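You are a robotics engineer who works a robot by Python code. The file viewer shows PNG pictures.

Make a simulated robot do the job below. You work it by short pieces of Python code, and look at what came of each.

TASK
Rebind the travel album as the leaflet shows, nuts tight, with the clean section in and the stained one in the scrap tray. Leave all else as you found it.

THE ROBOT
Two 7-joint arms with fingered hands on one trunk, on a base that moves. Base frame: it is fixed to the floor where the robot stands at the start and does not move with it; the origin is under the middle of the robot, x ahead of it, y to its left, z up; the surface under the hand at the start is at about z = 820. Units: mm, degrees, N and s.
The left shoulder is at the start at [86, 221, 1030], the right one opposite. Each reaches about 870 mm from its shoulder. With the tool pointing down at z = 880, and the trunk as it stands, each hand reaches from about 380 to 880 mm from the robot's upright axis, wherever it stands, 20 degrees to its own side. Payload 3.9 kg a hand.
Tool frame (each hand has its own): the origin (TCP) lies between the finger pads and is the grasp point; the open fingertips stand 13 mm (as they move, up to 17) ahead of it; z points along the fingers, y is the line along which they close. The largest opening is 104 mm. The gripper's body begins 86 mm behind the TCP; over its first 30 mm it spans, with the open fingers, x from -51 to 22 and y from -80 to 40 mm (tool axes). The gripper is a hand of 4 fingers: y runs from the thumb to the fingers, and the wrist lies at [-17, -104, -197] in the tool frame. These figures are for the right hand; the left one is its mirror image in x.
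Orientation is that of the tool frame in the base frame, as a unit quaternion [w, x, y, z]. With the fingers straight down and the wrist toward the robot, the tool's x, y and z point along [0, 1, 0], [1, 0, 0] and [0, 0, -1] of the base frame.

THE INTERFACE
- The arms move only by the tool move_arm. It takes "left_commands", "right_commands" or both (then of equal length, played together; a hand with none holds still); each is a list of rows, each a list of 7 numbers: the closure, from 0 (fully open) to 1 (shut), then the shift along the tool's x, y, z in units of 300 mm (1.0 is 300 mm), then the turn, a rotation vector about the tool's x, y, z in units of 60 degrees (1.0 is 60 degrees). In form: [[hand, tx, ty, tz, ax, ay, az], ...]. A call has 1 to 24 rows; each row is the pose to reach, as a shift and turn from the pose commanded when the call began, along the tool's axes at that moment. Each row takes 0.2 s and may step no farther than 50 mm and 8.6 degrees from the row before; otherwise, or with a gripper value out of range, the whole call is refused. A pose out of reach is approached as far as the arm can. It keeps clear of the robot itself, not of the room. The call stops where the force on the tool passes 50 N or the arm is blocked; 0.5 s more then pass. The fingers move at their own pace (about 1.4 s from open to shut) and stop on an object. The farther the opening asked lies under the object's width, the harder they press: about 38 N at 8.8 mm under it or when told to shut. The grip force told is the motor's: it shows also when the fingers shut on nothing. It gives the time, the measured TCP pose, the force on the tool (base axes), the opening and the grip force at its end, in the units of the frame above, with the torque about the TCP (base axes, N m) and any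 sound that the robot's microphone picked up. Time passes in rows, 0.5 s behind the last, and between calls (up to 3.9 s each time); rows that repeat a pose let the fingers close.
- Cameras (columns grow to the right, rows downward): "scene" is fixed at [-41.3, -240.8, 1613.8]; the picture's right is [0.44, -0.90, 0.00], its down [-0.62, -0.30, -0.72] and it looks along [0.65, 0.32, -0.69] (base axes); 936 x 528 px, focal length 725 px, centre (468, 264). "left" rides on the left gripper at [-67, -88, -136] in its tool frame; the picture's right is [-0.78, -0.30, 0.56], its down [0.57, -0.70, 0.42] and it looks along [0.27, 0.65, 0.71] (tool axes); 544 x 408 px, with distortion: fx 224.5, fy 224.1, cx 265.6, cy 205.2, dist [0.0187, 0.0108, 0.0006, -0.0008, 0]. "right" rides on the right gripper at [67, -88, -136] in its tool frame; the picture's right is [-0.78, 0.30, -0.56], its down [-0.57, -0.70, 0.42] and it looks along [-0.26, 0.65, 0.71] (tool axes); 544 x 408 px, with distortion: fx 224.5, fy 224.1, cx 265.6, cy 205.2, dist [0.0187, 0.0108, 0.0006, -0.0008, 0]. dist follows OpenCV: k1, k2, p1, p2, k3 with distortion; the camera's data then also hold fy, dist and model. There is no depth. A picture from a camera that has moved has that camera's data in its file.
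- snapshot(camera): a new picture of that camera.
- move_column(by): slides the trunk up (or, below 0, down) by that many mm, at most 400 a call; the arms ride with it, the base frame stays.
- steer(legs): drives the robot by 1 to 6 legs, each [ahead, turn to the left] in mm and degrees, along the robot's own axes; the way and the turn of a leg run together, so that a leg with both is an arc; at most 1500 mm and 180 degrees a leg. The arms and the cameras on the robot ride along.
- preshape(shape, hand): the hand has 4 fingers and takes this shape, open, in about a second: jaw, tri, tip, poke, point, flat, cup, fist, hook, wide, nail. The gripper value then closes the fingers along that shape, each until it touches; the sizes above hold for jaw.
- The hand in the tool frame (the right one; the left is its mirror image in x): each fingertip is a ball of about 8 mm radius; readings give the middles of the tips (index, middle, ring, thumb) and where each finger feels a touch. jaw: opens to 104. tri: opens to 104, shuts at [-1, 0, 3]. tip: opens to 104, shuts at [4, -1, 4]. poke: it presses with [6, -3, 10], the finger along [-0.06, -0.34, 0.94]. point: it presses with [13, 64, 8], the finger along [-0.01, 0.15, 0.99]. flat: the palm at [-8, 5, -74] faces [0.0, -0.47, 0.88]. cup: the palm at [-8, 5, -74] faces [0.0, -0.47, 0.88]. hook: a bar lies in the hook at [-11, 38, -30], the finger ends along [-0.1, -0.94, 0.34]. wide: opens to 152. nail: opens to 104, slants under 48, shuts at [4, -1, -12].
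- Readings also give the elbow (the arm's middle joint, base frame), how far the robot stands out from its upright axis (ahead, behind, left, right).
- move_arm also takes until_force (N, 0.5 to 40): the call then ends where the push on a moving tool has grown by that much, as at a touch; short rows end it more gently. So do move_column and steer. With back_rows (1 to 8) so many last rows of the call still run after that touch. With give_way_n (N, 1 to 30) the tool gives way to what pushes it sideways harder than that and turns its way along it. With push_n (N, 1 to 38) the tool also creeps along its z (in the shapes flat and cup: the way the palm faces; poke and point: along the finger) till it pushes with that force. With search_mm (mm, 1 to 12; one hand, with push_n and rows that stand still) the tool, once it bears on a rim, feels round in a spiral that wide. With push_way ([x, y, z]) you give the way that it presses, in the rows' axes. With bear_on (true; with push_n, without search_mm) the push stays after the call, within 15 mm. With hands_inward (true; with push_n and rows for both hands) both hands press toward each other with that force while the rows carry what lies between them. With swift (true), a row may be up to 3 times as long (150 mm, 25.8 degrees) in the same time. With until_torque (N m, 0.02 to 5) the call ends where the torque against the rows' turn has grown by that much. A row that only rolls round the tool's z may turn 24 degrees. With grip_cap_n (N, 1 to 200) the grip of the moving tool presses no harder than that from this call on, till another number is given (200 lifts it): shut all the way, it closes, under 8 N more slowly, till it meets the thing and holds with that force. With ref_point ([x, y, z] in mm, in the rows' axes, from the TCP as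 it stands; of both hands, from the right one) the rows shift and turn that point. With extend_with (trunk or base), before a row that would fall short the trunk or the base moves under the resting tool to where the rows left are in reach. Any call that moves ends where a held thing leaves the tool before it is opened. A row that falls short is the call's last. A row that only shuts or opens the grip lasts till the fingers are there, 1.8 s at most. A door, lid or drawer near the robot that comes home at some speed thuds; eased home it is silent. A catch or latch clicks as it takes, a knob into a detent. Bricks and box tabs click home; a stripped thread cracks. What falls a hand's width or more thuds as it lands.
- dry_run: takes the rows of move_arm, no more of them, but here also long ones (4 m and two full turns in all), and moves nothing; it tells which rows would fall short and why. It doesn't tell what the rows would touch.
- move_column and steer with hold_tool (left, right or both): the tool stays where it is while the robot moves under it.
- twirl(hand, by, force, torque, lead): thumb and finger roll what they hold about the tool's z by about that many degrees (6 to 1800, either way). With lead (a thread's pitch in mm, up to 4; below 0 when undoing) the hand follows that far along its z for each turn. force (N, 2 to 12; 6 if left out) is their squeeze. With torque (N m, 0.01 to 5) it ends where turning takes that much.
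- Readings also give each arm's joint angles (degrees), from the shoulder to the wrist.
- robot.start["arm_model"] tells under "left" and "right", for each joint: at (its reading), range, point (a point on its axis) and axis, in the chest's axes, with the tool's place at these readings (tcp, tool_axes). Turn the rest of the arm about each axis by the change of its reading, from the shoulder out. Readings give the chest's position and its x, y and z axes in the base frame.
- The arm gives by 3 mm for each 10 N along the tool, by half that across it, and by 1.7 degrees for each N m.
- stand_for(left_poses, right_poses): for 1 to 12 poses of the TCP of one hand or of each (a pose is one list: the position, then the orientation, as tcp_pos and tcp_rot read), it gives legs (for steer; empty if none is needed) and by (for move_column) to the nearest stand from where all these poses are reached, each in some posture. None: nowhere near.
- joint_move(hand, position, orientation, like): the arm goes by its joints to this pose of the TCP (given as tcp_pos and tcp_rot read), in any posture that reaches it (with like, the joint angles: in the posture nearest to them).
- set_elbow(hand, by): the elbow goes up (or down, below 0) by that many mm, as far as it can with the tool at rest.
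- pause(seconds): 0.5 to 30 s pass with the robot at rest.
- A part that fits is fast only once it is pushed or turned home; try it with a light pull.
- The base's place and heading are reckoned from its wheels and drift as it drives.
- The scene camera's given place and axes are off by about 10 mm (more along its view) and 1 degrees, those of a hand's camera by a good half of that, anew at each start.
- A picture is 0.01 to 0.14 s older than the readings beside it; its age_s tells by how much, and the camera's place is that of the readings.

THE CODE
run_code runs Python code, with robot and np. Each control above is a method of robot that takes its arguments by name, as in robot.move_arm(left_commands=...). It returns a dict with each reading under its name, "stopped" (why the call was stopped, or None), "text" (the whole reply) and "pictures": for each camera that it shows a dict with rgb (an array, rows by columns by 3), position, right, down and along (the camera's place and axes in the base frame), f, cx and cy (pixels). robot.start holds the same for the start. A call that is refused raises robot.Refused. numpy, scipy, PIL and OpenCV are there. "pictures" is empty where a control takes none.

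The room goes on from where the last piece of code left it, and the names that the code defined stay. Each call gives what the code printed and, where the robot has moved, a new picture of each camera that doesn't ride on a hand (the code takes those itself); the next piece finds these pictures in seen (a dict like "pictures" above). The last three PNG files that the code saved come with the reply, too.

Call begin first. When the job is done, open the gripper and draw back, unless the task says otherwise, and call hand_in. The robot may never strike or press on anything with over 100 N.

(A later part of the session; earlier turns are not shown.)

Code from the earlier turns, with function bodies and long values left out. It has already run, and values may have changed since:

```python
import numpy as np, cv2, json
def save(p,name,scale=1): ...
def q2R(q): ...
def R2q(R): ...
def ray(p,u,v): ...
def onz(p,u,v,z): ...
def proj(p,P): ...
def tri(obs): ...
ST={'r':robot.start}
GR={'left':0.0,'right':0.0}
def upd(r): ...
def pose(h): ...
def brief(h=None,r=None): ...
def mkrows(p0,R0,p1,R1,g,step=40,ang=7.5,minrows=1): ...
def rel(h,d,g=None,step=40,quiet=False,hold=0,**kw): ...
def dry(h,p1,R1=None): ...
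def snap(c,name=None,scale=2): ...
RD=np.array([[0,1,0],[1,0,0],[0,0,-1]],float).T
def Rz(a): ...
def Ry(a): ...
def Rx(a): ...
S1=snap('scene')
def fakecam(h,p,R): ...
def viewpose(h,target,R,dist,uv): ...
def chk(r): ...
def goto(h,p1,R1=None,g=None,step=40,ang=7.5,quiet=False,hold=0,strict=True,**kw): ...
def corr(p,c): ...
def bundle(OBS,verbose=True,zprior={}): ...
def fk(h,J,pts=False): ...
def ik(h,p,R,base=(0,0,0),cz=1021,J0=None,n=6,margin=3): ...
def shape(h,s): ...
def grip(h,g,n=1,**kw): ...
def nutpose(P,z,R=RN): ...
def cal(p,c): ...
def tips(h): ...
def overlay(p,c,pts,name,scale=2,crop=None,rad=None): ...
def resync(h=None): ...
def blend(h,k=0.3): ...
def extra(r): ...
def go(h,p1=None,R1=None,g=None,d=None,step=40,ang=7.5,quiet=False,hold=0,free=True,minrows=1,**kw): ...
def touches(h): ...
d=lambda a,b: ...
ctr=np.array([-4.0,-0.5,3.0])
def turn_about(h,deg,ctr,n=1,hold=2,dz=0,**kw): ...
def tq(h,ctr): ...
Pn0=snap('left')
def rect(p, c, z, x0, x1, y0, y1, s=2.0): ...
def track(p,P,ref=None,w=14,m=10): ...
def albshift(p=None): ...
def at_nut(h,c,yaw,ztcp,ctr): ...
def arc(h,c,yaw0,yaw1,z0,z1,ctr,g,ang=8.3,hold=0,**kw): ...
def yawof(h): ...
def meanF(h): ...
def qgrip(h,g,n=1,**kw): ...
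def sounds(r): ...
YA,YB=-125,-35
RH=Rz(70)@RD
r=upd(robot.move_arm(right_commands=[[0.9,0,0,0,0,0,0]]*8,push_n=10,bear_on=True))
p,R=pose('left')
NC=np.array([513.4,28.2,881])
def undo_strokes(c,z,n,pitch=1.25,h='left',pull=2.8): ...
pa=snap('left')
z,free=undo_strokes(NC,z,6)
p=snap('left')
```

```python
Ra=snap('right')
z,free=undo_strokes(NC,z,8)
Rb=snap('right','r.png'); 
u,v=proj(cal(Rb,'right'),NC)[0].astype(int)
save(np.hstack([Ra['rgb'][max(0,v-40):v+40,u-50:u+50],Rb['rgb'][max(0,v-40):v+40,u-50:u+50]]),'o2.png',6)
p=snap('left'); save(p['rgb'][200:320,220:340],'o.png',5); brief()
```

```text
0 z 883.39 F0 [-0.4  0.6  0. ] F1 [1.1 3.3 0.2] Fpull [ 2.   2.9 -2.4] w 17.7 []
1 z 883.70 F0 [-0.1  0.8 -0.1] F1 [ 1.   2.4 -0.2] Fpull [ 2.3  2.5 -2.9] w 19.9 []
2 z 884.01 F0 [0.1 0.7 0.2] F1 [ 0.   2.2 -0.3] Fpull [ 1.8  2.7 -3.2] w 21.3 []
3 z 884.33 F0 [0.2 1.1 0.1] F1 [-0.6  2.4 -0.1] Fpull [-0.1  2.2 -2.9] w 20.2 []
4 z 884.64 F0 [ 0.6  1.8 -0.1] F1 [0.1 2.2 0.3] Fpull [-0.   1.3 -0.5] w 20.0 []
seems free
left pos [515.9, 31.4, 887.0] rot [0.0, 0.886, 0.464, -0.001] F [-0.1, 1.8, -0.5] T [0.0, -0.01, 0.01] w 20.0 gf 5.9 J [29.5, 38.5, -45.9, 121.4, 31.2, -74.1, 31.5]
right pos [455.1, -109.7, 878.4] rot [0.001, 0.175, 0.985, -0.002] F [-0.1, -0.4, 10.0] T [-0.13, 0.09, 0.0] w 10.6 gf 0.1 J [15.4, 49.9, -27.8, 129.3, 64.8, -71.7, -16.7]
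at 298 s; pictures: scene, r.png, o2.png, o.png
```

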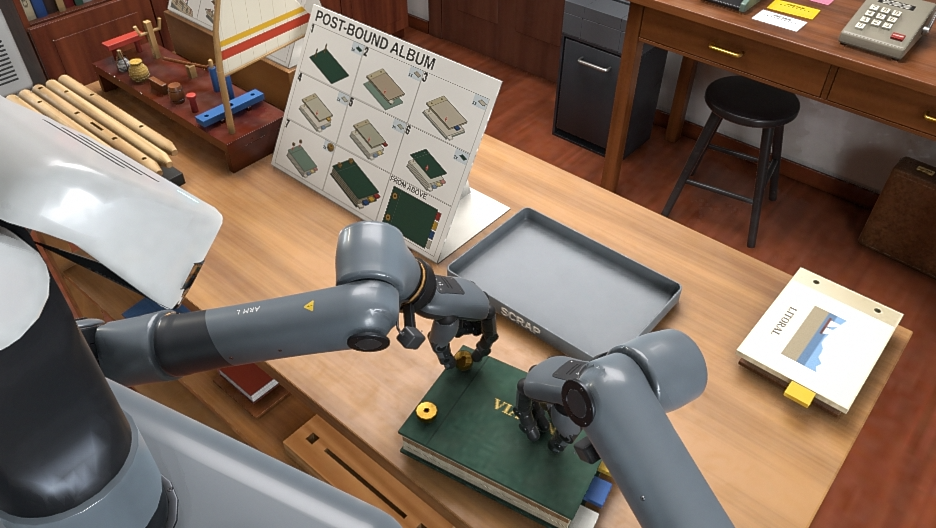

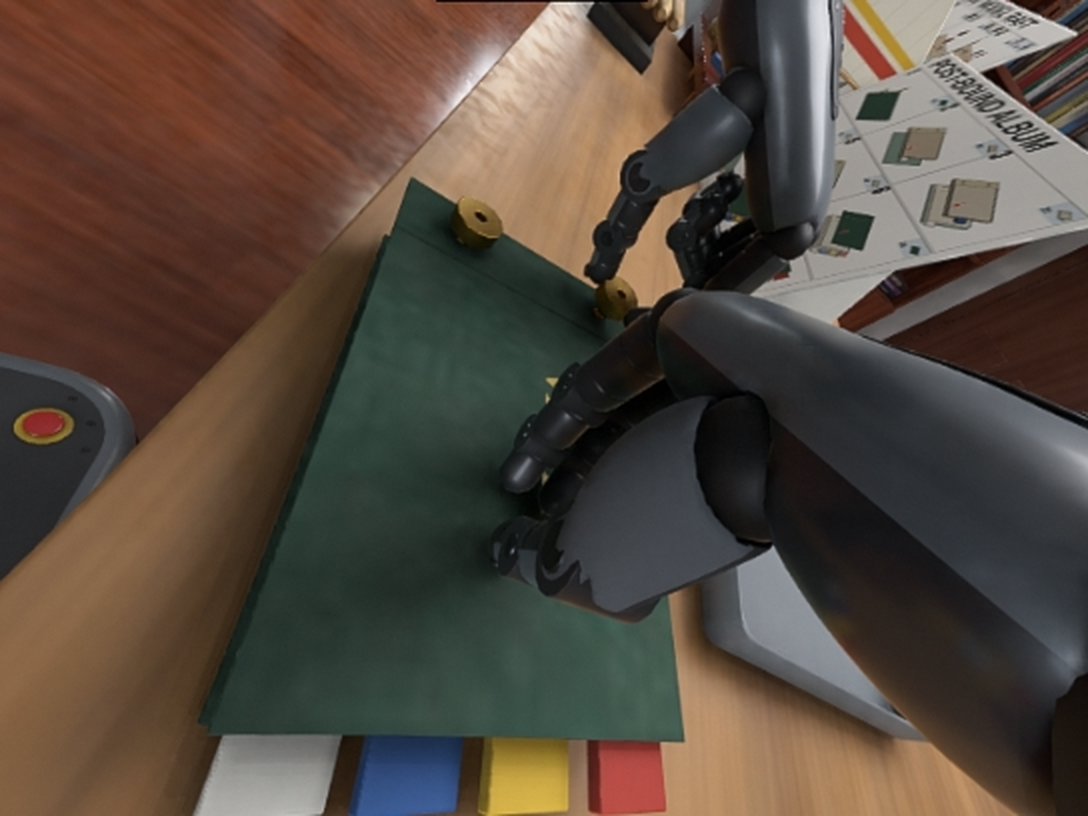

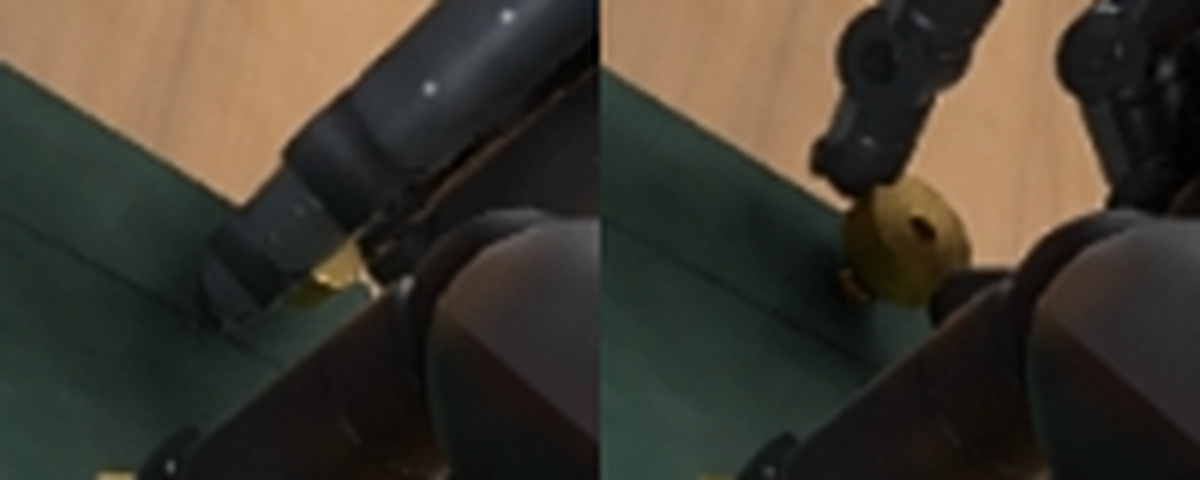

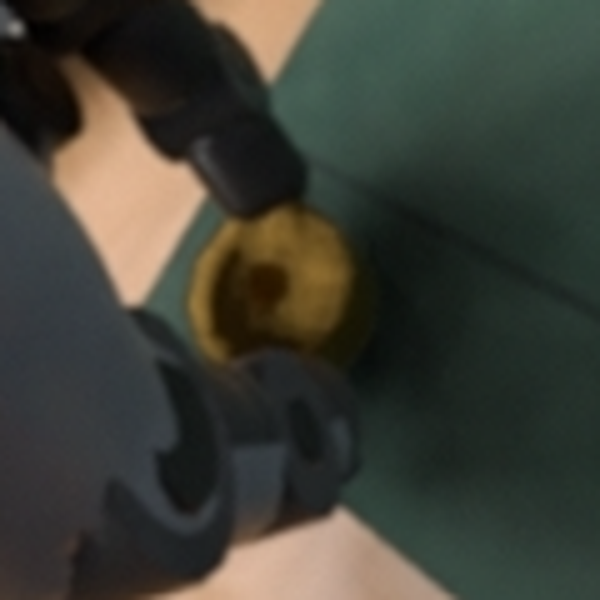

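```python
for i in range(5):
    r=go('left',d=[0,0,2.0],quiet=True,free=False,hold=4); F=meanF('left'); print(r['left_tcp_pos'],F,r['left_grip_width'])
    if F[2]<-3: break
else:
    go('left',d=[0,0,20],step=8)
p=snap('left'); save(p['rgb'][180:340,200:380],'o.png',5)
Rb=snap('right'); save(Rb['rgb'][70:190,220:370],'o2.png',6)
```

```text
[515.6, 30.7, 889.2] [ 0.1  0.4 -0.1] 20.6
[516.5, 31.1, 892.3] [-0.2 -0.1 -0.5] 20.6
[517.1, 32.7, 893.6] [-0.2  0.1 -0.3] 20.6
[516.2, 32.6, 895.6] [-0.   0.1 -0.4] 20.6
[516.3, 31.9, 897.9] [-0.  -0.1 -0.5] 20.6
left pos [515.8, 31.2, 917.7] rot [0.0, 0.886, 0.464, 0.0] F [-0.1, -0.2, -0.5] T [0.01, -0.01, -0.02] w 20.6 gf 6.9 J [31.8, 38.7, -43.7, 123.7, 34.2, -78.0, 31.9]
  > left_touch: [[-6.9, 12.2, 4.5], -, -, [-1.3, -12.1, 2.8]]
  > right_still pressing with: 10
  > right_touch: [-, -, -, [4.0, -17.0, 13.2]]
at 306 s; pictures: scene, o.png, o2.png
```

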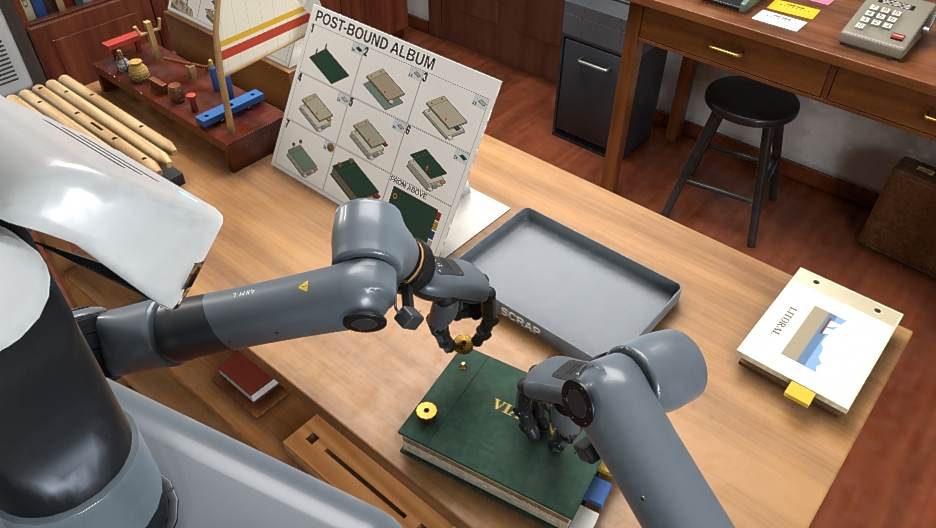

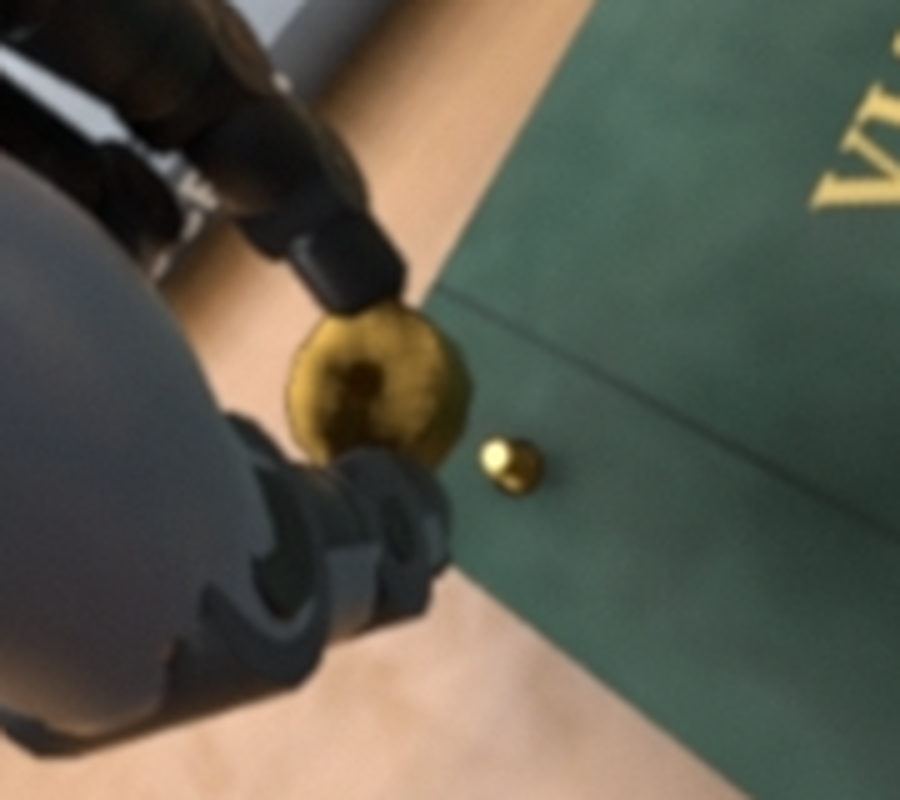

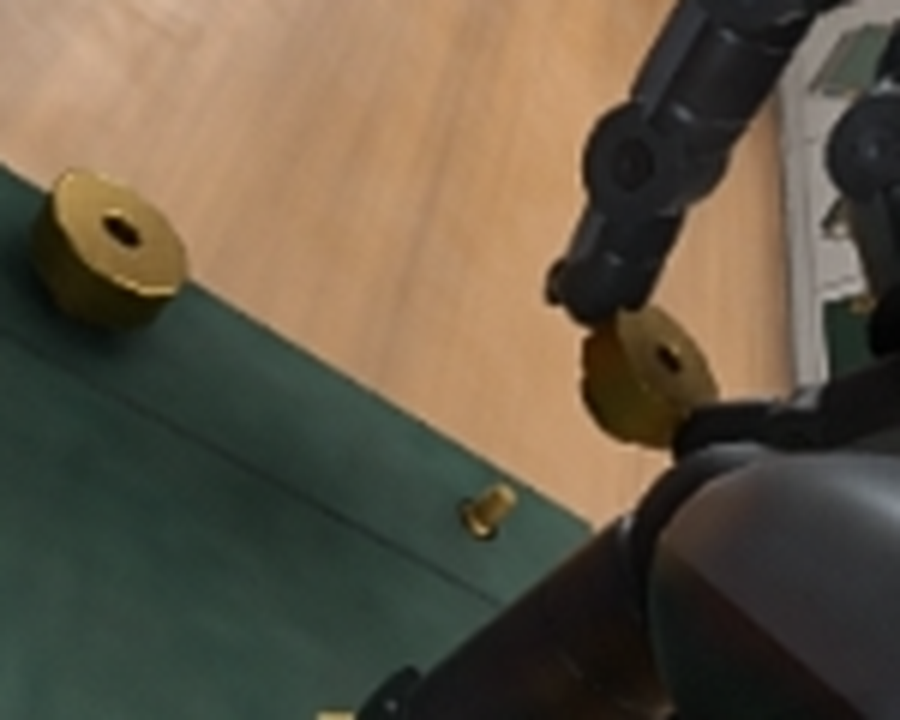

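```python
im=rect(S1,'scene',820.4,250,1000,-560,760,0.85).copy()
def tv(x,y,s=0.85,x1=1000,y1=760): return int((y1-y)*s),int((x1-x)*s)
for x in range(300,1000,100):
    cv2.line(im,tv(x,760),tv(x,-560),(0,0,255),1); cv2.putText(im,str(x),(2,tv(x,0)[1]-2),0,0.5,(255,255,0),1)
for y in range(-500,760,100):
    cv2.line(im,tv(250,y),tv(1000,y),(0,0,255),1); cv2.putText(im,str(y),(tv(0,y)[0]+2,14),0,0.5,(255,255,0),1)
save(im,'top.png')
```

```text
at 306 s; pictures: top.png
```

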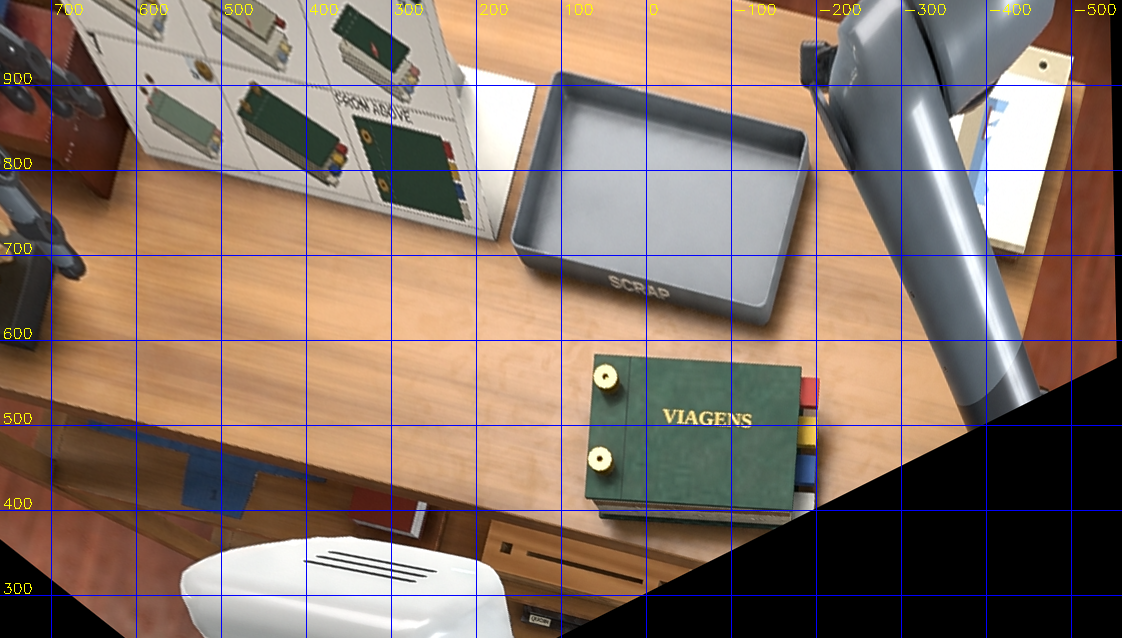

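```python
NUTP=[np.array([650,520.]),np.array([580,530.])]
def put_nut(P,yaw=-10):
    p,R=at_nut('left',P,yaw,930,ctr)
    go('left',p,R,quiet=True,step=30)
    go('left',[p[0],p[1],848],R,quiet=True,step=25)
    r=go('left',[p[0],p[1],829],R,step=1.2,until_force=1.5); print(touches('left'))
    qgrip('left',0.62,2); r=ST['r']; print(r['left_grip_width'],sounds(r)); extra(r)
    pic=snap('left'); pp,RR=pose('left'); print('nut at',pp+RR@ctr)
    go('left',d=[0,0,30],quiet=True,step=10)
    pic2=snap('left')
    go('left',d=[0,0,70],quiet=True)
    return pic,pic2
a,b=put_nut(NUTP[0]); NP0=(a,b)
save(np.hstack([a['rgb'][200:320,220:340],b['rgb'][200:320,220:340]]),'o.png',5)
```

```text
left pos [651.2, 524.4, 835.7] rot [-0.001, 0.767, 0.642, 0.002] F [0.3, -0.1, -0.4] T [0.01, -0.06, 0.02] w 21.0 gf 9.0 J [29.4, 54.6, -14.6, 63.0, 67.7, -55.6, -19.0]
STOPPED: stopped in row 13 (left hand): the force on the tool changed by as much as was asked; the commanded pose now lies on the row's line, as far along as the tool got
  > left_touch: [[-6.5, 11.7, 3.3], -, -, [-0.9, -11.4, 3.0]]
  > right_still pressing with: 10
  > right_touch: [[12.0, 13.3, 13.2], -, -, [4.3, -16.8, 12.4]]
  > stopped in row 13 (left hand): the force on the tool changed by as much as was asked; the commanded pose now lies on the row's line, as far along as the tool got
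[array([661.6, 516. , 832.4]), None, None, array([639.8, 525.5, 832.7])]
37.8 []
  > left_mean force: [-0.23, 0.12, -0.09]
  > right_mean force: [0.4, -0.21, 9.89]
  > right_still pressing with: 10
  > right_touch: [-, -, -, [3.9, -16.3, 12.8]]
nut at [650.1 520.5 832.8]
at 318 s; pictures: scene, o.png
```

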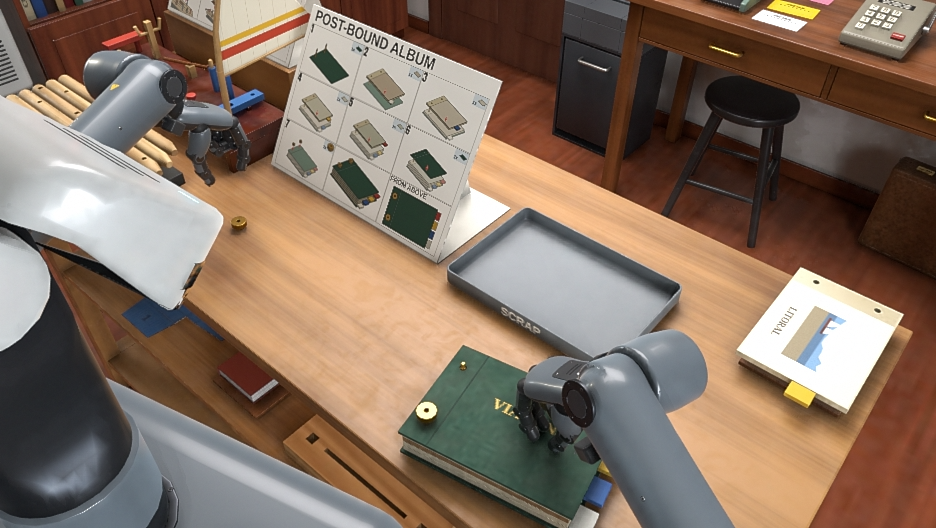

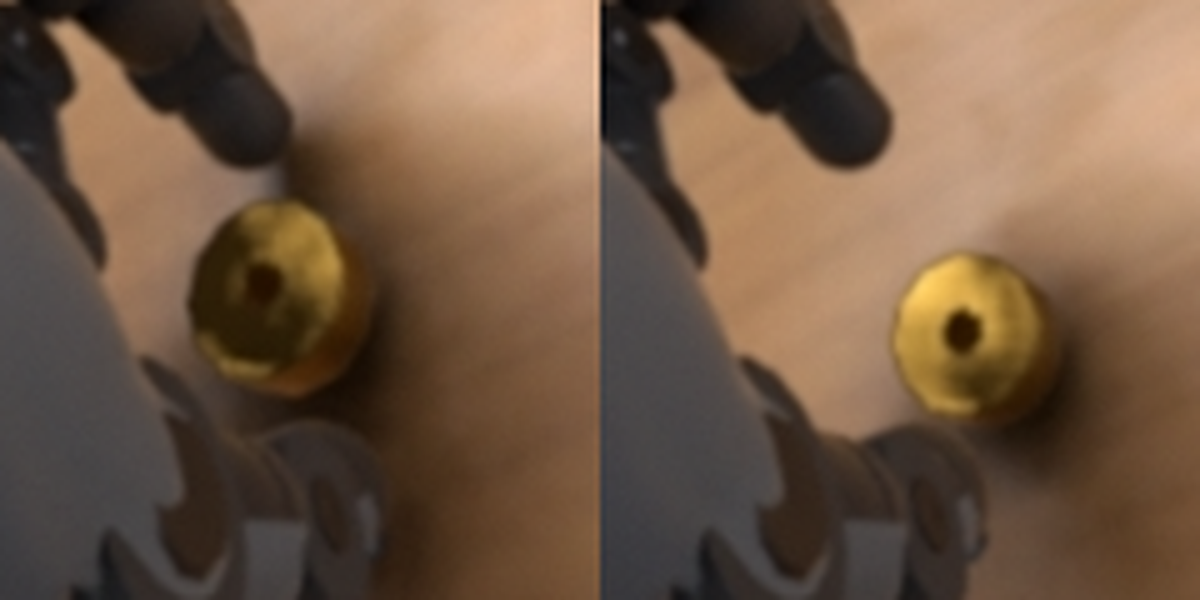

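```python
NC2=np.array([422.5,33.9,879])
p,R=at_nut('left',NC2,-80,935,ctr)
go('left',[520,200,940],Rz(-60)@RD,quiet=True,g=0.6)
go('left',p,R,quiet=True)
go('left',[p[0],p[1],900],R,quiet=True)
go('left',[p[0],p[1],879.8],R,step=6)
pp=snap('left'); save(np.hstack([Pn0['rgb'][200:320,220:340],pp['rgb'][200:320,220:340]]),'o.png',5)
print(ST['r']['left_elbow'])
```

```text
left pos [426.6, 33.9, 881.0] rot [0.001, 0.996, 0.086, -0.001] F [0.0, -0.3, 1.2] T [-0.02, 0.0, 0.03] w 39.3 gf 0.0 J [25.6, 46.7, -40.4, 129.8, 64.5, -70.9, -14.7]
  > right_still pressing with: 10
  > right_touch: [[12.1, 12.9, 12.3], -, -, [4.4, -16.6, 13.5]]
[213.7, 412.0, 1001.6]
at 324 s; pictures: scene, o.png
```

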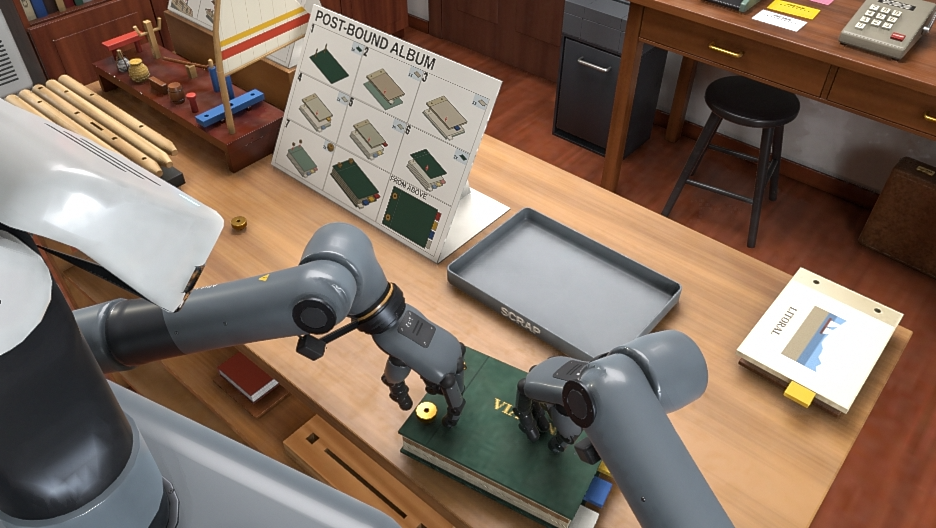

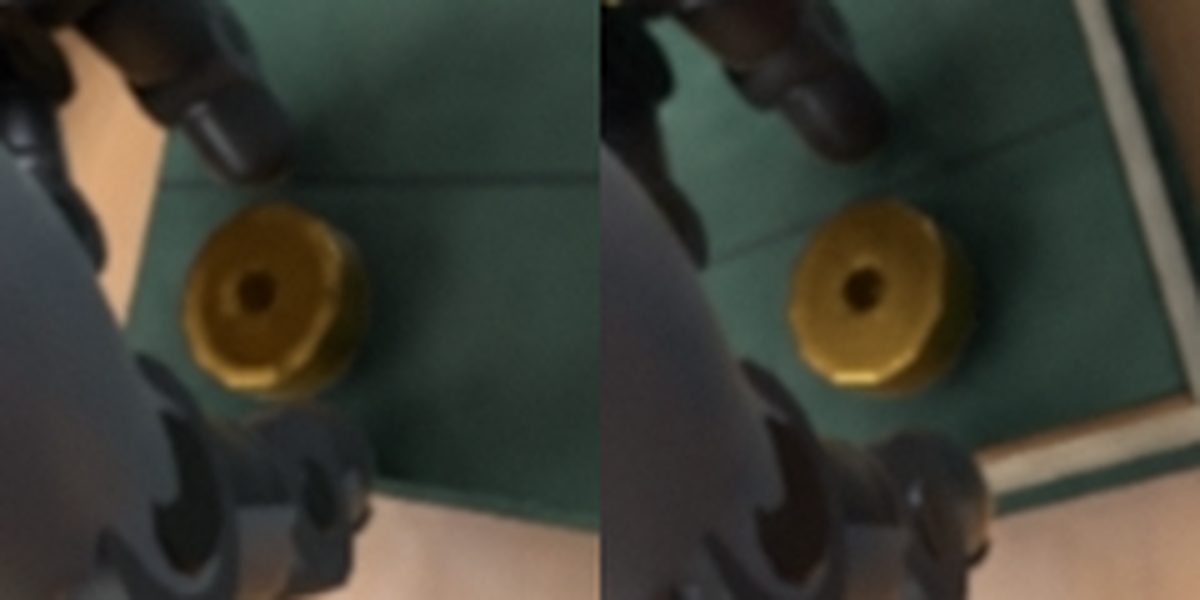

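```python
YA,YB=-130,-40
z=879.8
arc('left',NC2,-80,YA,z,z,ctr,0.66); blend('left')
def avgT(h,n=6,c=None):
    Ts=[];Fs=[]
    for k in range(n):
        r=qgrip(h,GR[h]); Ts.append(tq(h,ctr if c is None else c)); Fs.append(r[h+'_wrist_force'])
    return np.mean(Ts,0),np.mean(Fs,0)
print('free',avgT('left')[0][2].round(3))
qgrip('left',1.0,2,grip_cap_n=15)
print('grip',avgT('left')[0][2].round(3))
y=YA
for dy in [3,3,3,3,6,6,12,18,18,18]:
    arc('left',NC2,y,y+dy,z,z,ctr,1.0); y+=dy
    T_,F_=avgT('left',5); print(y-YA,T_[2].round(3),F_)
qgrip('left',0.67); z+=0.3
arc('left',NC2,YB,YA,z,z,ctr,0.67); blend('left')
z,free=undo_strokes(NC2,z,8)
p=snap('left'); save(p['rgb'][200:320,220:340],'o.png',5); brief()
```

```text
free 0.003
grip -0.049
3 -0.081 [ 1.7 -2.1 -0.1]
6 -0.057 [ 1.4 -3.5 -0.1]
9 -0.049 [ 1.6 -2.9 -0.6]
12 -0.071 [ 0.8 -2.8 -0.2]
18 -0.09 [ 1.4 -1.3  1.3]
24 -0.056 [ 2.2 -1.   1.7]
36 -0.034 [ 2.6 -1.5  0.4]
54 -0.045 [ 2.4  0.1 -0.1]
72 -0.049 [ 3.2  0.7 -0.2]
90 -0.006 [1.2 1.8 0.1]
0 z 880.41 F0 [-1.9 -0.4  0.2] F1 [1.  1.8 0. ] Fpull [ 0.6  2.1 -5.2] w 18.5 []
1 z 880.72 F0 [-1.7 -0.6 -0.1] F1 [ 0.7  1.5 -0.1] Fpull [ 0.4  1.  -2.8] w 20.3 []
2 z 881.04 F0 [-1.9 -1.5  0.4] F1 [ 1.8  0.3 -0. ] Fpull [ 1.  -0.1 -2.5] w 19.4 []
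3 z 881.35 F0 [-0.7  0.2  0. ] F1 [0.2 0.9 0.4] Fpull [ 0.4  1.4 -3.3] w 21.8 []
4 z 881.66 F0 [-0.8  0.3 -0.1] F1 [-0.1  0.8  0.4] Fpull [ 0.2  1.7 -4.2] w 19.9 []
5 z 881.97 F0 [-1.2 -0.5 -0. ] F1 [ 0.8 -0.   0.8] Fpull [ 1.5 -0.8 -3.4] w 19.2 []
6 z 882.29 F0 [-0.6 -0.1  0.1] F1 [-0.4  0.6  0.4] Fpull [ 0.2  0.3 -3.7] w 20.7 []
7 z 882.60 F0 [-1.1  0.2  0.2] F1 [0.3 1.4 0.1] Fpull [-0.2  0.7 -4.2] w 20.2 []
left pos [425.4, 30.2, 881.8] rot [0.0, 0.94, -0.342, -0.001] F [-0.5, 0.2, 0.2] T [-0.03, -0.04, -0.02] w 34.1 gf 0.0 J [48.5, 46.0, -51.5, 112.0, 100.4, -82.2, -63.3]
right pos [455.0, -110.7, 879.2] rot [0.002, 0.174, 0.985, 0.0] F [0.0, 1.0, 7.0] T [-0.05, 0.06, 0.03] w 12.3 gf 0.0 J [15.4, 50.1, -27.6, 129.4, 65.1, -71.6, -16.8]
at 462 s; pictures: scene, o.png
```

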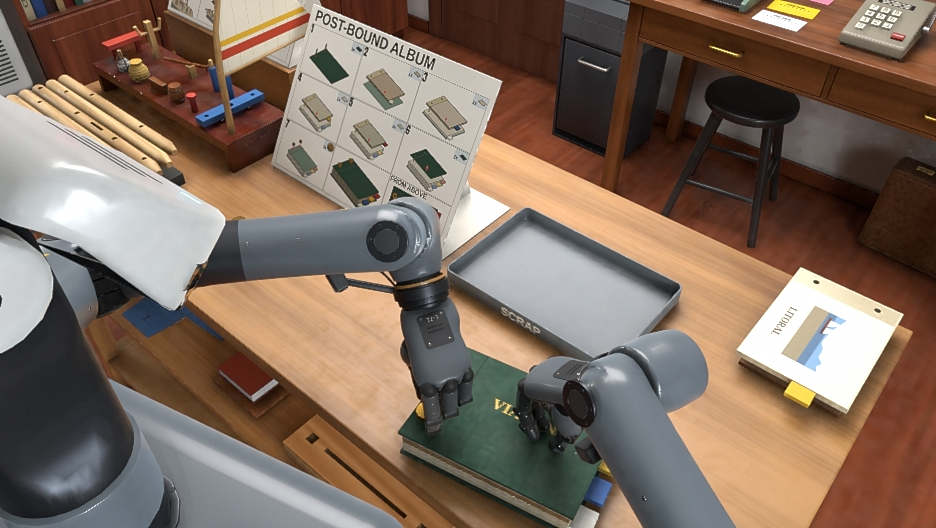

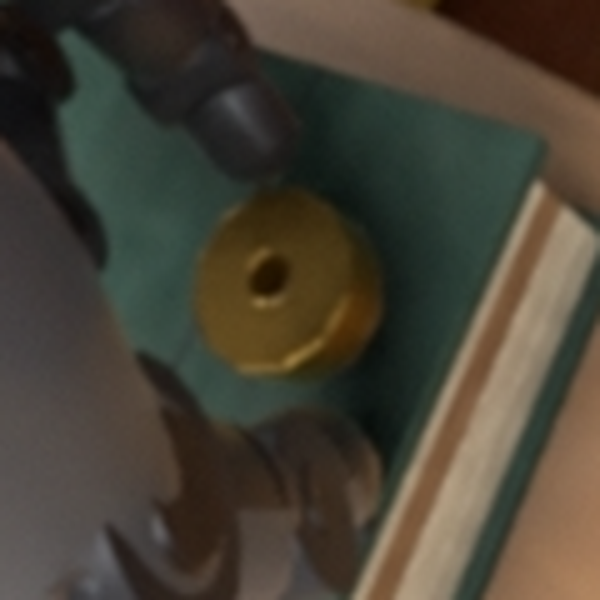

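```python
z,free=undo_strokes(NC2,z-0.4,12,pitch=1.0)
if free:
    for i in range(4):
        r=go('left',d=[0,0,2.0],quiet=True,free=False,hold=4); F=meanF('left'); print(r['left_tcp_pos'],F,r['left_grip_width'])
        if F[2]<-3: break
    else:
        go('left',d=[0,0,25],step=8)
p=snap('left'); save(p['rgb'][180:340,200:380],'o.png',5)
Rb=snap('right'); save(Rb['rgb'][60:190,180:370],'o2.png',6)
```

```text
0 z 882.45 F0 [-1.9 -0.2  0.1] F1 [ 0.5  1.  -0.2] Fpull [ 1.4 -0.2 -3.2] w 20.4 []
1 z 882.70 F0 [-1.8 -1.   0.1] F1 [ 0.9  0.6 -0.2] Fpull [ 0.9  0.7 -2.8] w 18.7 []
2 z 882.95 F0 [-1.4 -0.7  0. ] F1 [ 1.5 -0.6  0.4] Fpull [ 2.3 -1.7 -3.3] w 17.7 []
3 z 883.20 F0 [-1.1 -0.3  0.1] F1 [ 1.4  0.6 -0. ] Fpull [ 1.1  1.8 -5.1] w 21.6 []
4 z 883.45 F0 [-0.7  0.8 -0.1] F1 [1.4 1.3 0.3] Fpull [ 1.3 -0.1 -3.2] w 22.5 []
5 z 883.70 F0 [-0.4  1.2 -0.3] F1 [0.4 0.7 0. ] Fpull [ 0.1  1.5 -4.4] w 21.0 []
6 z 883.95 F0 [-1.2 -0.2  0.1] F1 [0.2 0.1 0.5] Fpull [ 0.3  0.5 -0.4] w 20.4 []
seems free
[426.3, 36.6, 887.8] [ 0.1 -0.1 -0.3] 20.4
[425.6, 36.8, 889.5] [-0.  -0.2 -0.6] 20.4
[426.0, 37.6, 892.3] [-0.  -0.2 -0.8] 20.4
[425.9, 37.0, 893.9] [ 0.   0.3 -0.3] 20.4
left pos [425.8, 35.9, 920.9] rot [0.0, 0.907, 0.421, 0.0] F [-0.5, 0.1, -0.3] T [0.0, -0.02, 0.0] w 20.4 gf 4.2 J [36.6, 59.1, -57.4, 141.8, 35.6, -68.9, 46.1]
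  > left_touch: [[-5.8, 10.6, 4.0], -, -, [-1.5, -13.6, 2.7]]
  > right_still pressing with: 10
  > right_touch: [[12.1, 12.7, 13.0], -, -, [3.9, -17.7, 12.3]]
at 549 s; pictures: scene, o.png, o2.png
```

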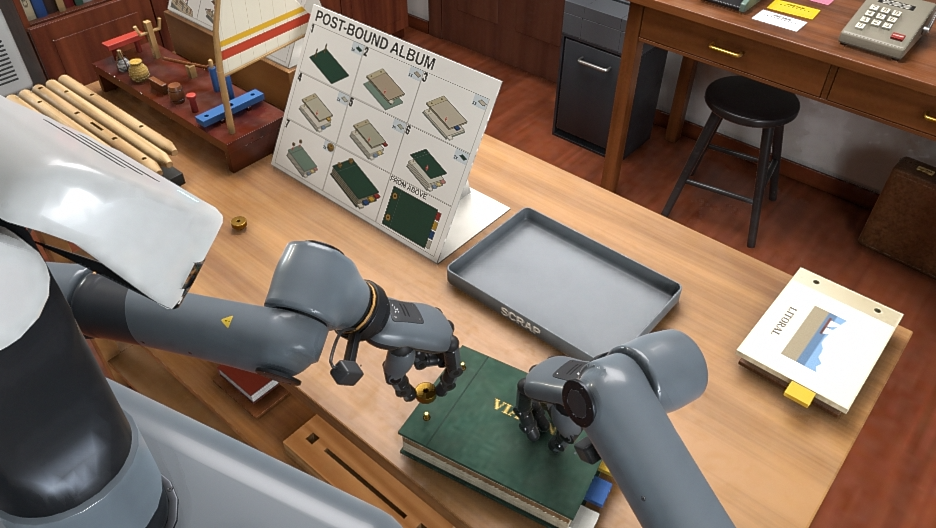

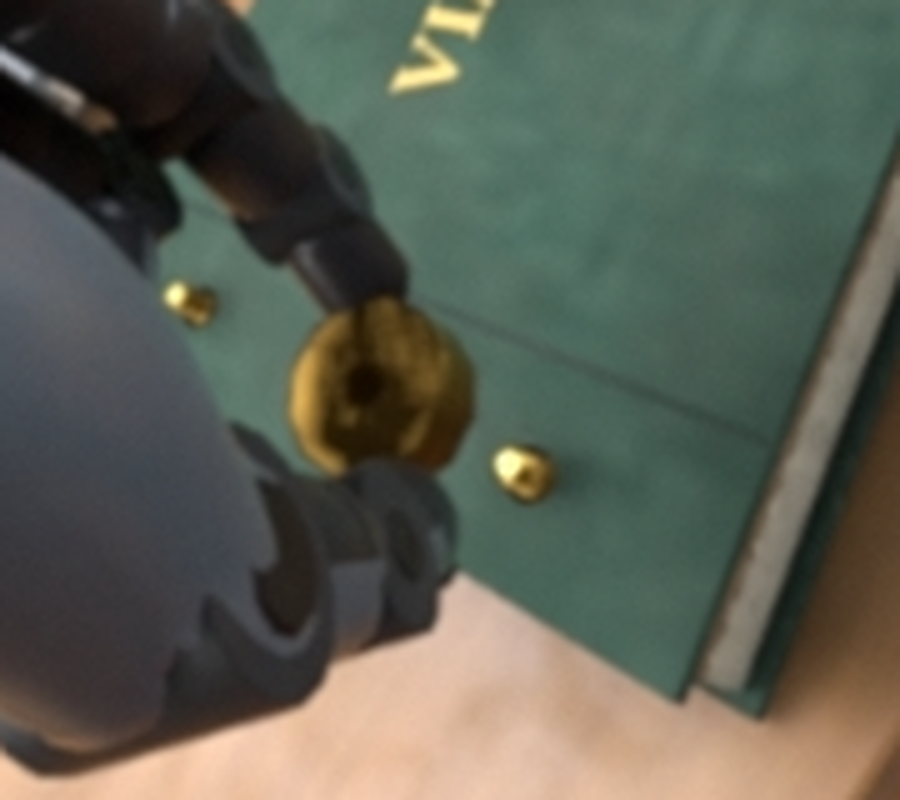

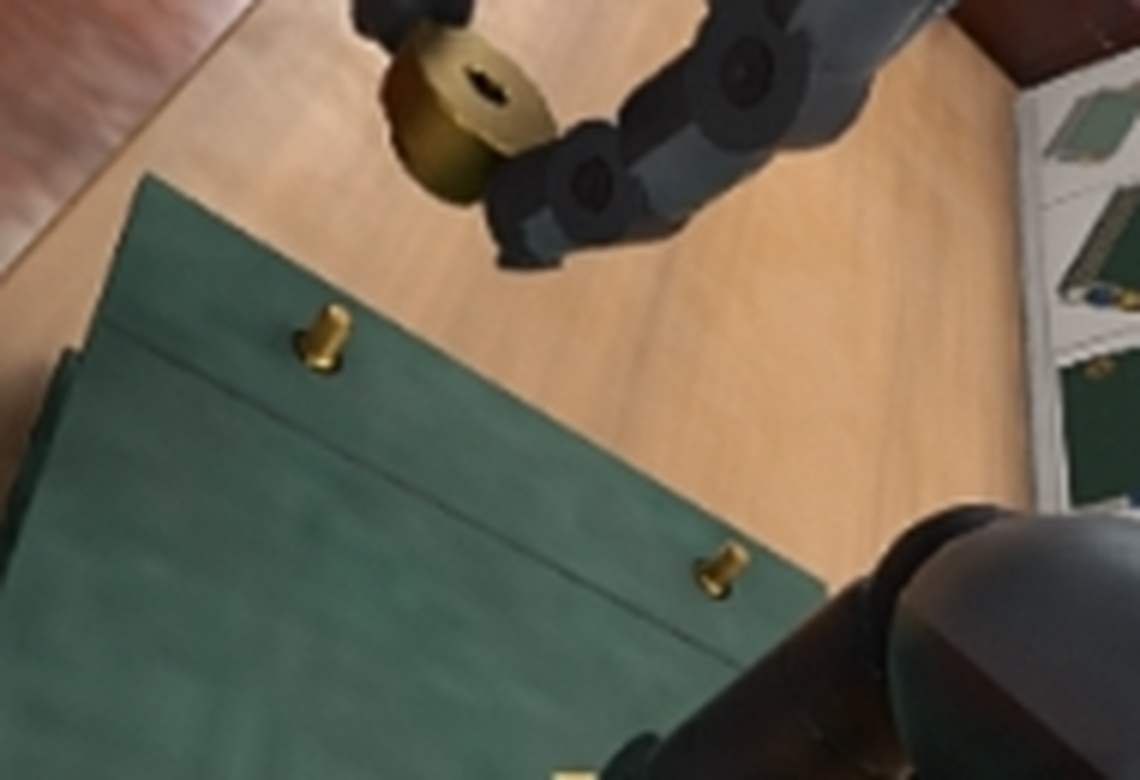

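```python
go('left',[500,200,940],Rz(-40)@RD,quiet=True,step=30)
a,b=put_nut(NUTP[1]); NP1=(a,b)
resync('right')
go('right',d=[0,0,40],quiet=True,step=10)
go('right',[480,-40,915],Rz(50)@RD,g=0.3)
R8=snap('right','r8.png')
go('right',[490,-10,905],Rz(5)@RD)
R9=snap('right','r9.png')
```

```text
left pos [579.5, 533.8, 834.8] rot [0.003, 0.766, 0.642, 0.001] F [0.1, 0.4, 0.3] T [-0.05, 0.01, 0.01] w 19.5 gf 3.7 J [22.7, 81.8, -39.2, 82.7, 92.2, -35.1, -10.1]
STOPPED: stopped in row 14 (left hand): the force on the tool changed by as much as was asked; the commanded pose now lies on the row's line, as far along as the tool got
  > left_touch: [[-5.9, 11.2, 4.4], -, -, [-2.1, -13.3, 3.3]]
  > right_still pressing with: 10
  > right_touch: [-, -, -, [4.4, -17.0, 13.2]]
  > stopped in row 14 (left hand): the force on the tool changed by as much as was asked; the commanded pose now lies on the row's line, as far along as the tool got
[array([589.5, 526. , 830.5]), None, None, array([566.1, 534. , 831.4])]
38.4 []
  > left_mean force: [0.01, 0.13, 0.09]
  > right_mean force: [0.15, -0.13, 9.89]
  > right_still pressing with: 10
  > right_touch: [[12.0, 14.3, 13.2], -, -, [3.0, -18.4, 13.1]]
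nut at [578.3 530.  831.8]
right pos [479.3, -41.5, 912.5] rot [-0.002, 0.339, 0.941, 0.0] F [0.1, -0.4, -0.1] T [0.0, 0.0, 0.0] w 74.5 gf 0.0 J [24.8, 40.5, -37.9, 129.2, 43.3, -76.6, 14.0]
right pos [489.3, -9.9, 902.2] rot [-0.003, 0.678, 0.735, 0.0] F [0.1, 0.1, -0.8] T [0.03, 0.01, -0.02] w 74.6 gf 0.1 J [26.4, 23.8, -50.1, 122.3, 5.6, -96.5, 57.9]
at 566 s; pictures: scene, r8.png, r9.png
```

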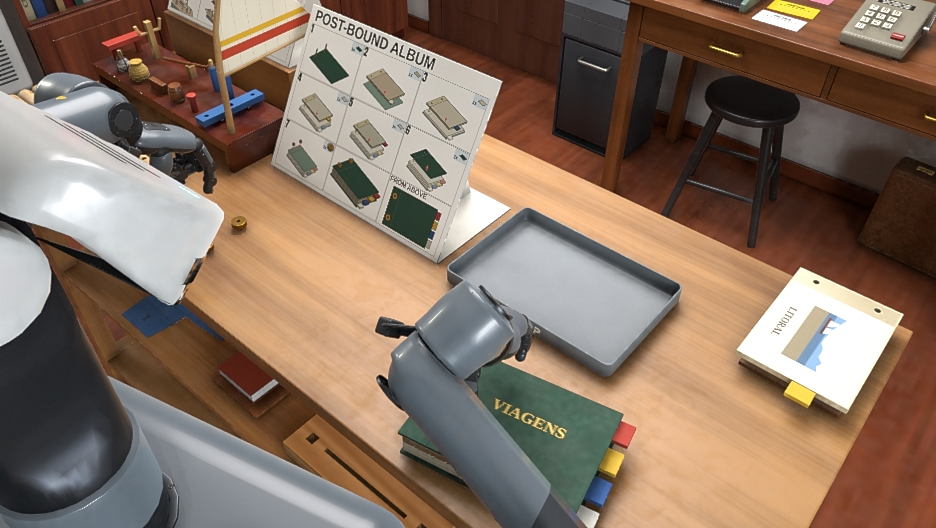

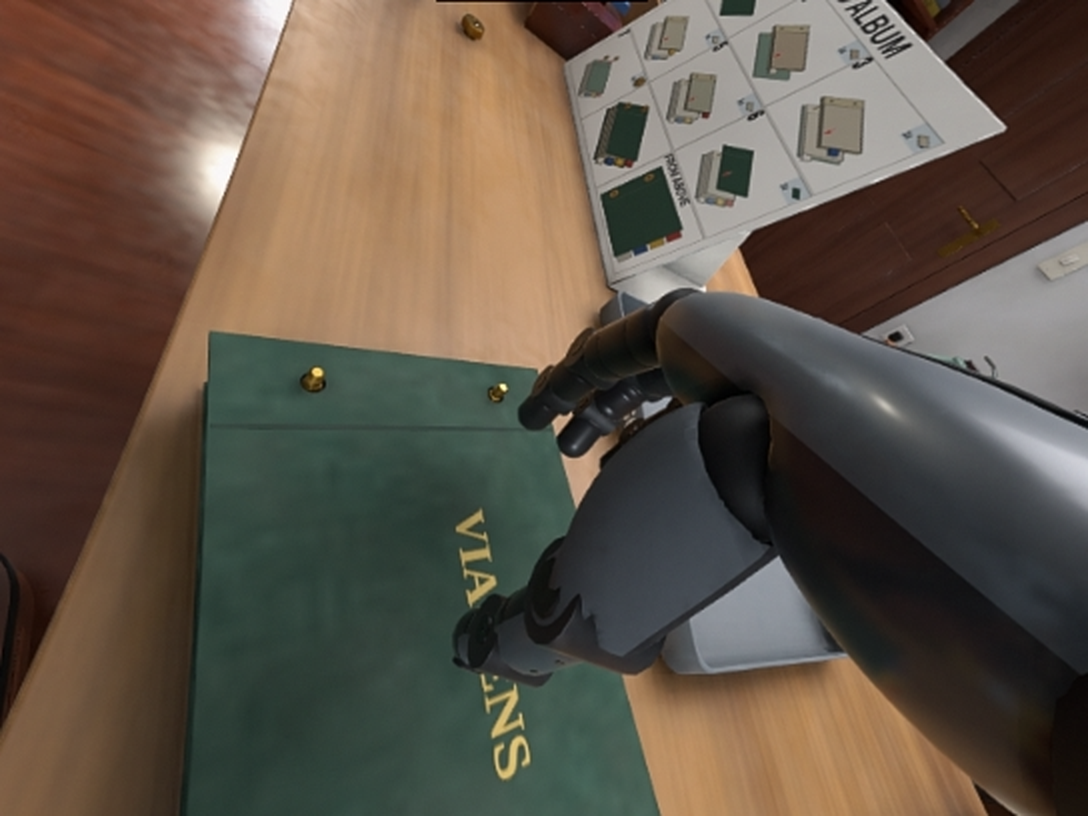

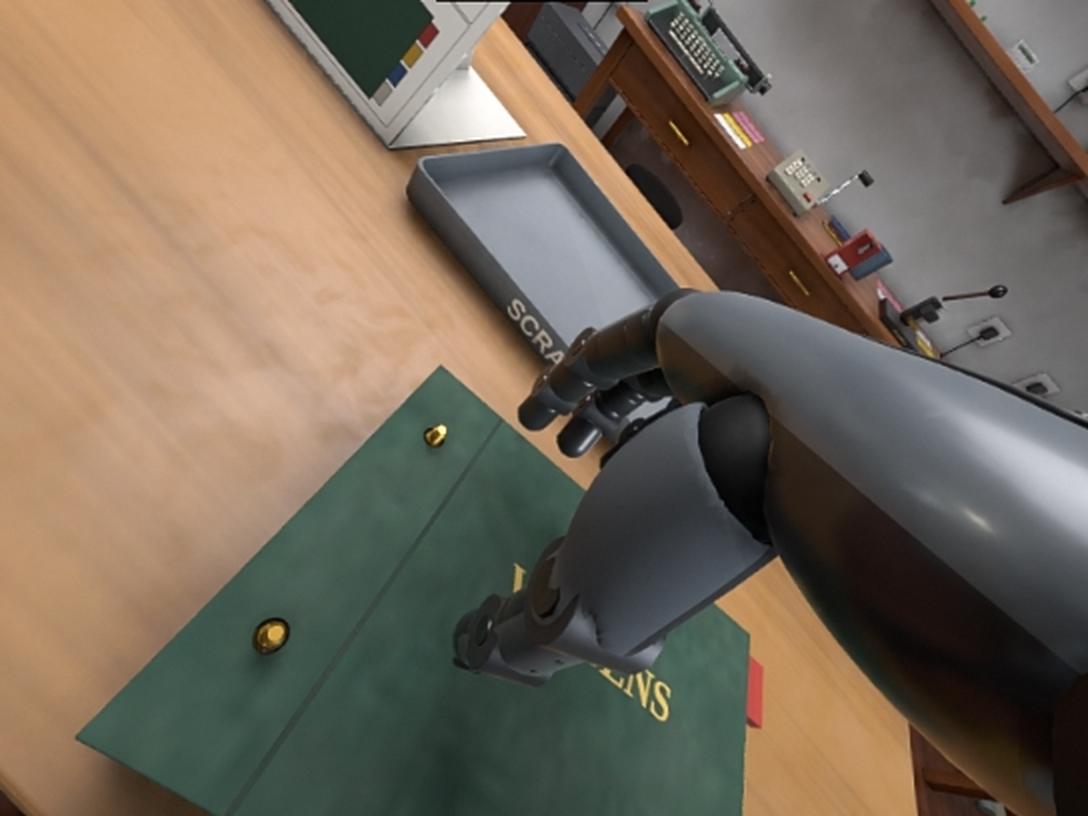

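```python
a=rect(R9,'right',865.2,408,438,19,49,16); b=rect(R8,'right',865.2,408,438,19,49,16)
c=rect(R9,'right',865.2,498,528,13,43,16); d_=rect(R8,'right',865.2,498,528,13,43,16)
save(np.vstack([np.hstack([a,b]),np.hstack([c,d_])]),'o.png')
go('right',[500,-120,960],Rz(30)@RD,quiet=True)
go('right',[610,-310,900],Rz(-15)@Ry(-25)@RD)
R10=snap('right','r10.png')
```

```text
right pos [608.5, -310.8, 897.7] rot [0.17, 0.774, 0.595, 0.132] F [0.6, -0.3, 0.2] T [0.01, 0.01, 0.01] w 74.6 gf 0.0 J [2.7, 33.0, -15.9, 113.1, -10.3, -57.8, 49.8]
at 570 s; pictures: scene, o.png, r10.png
```

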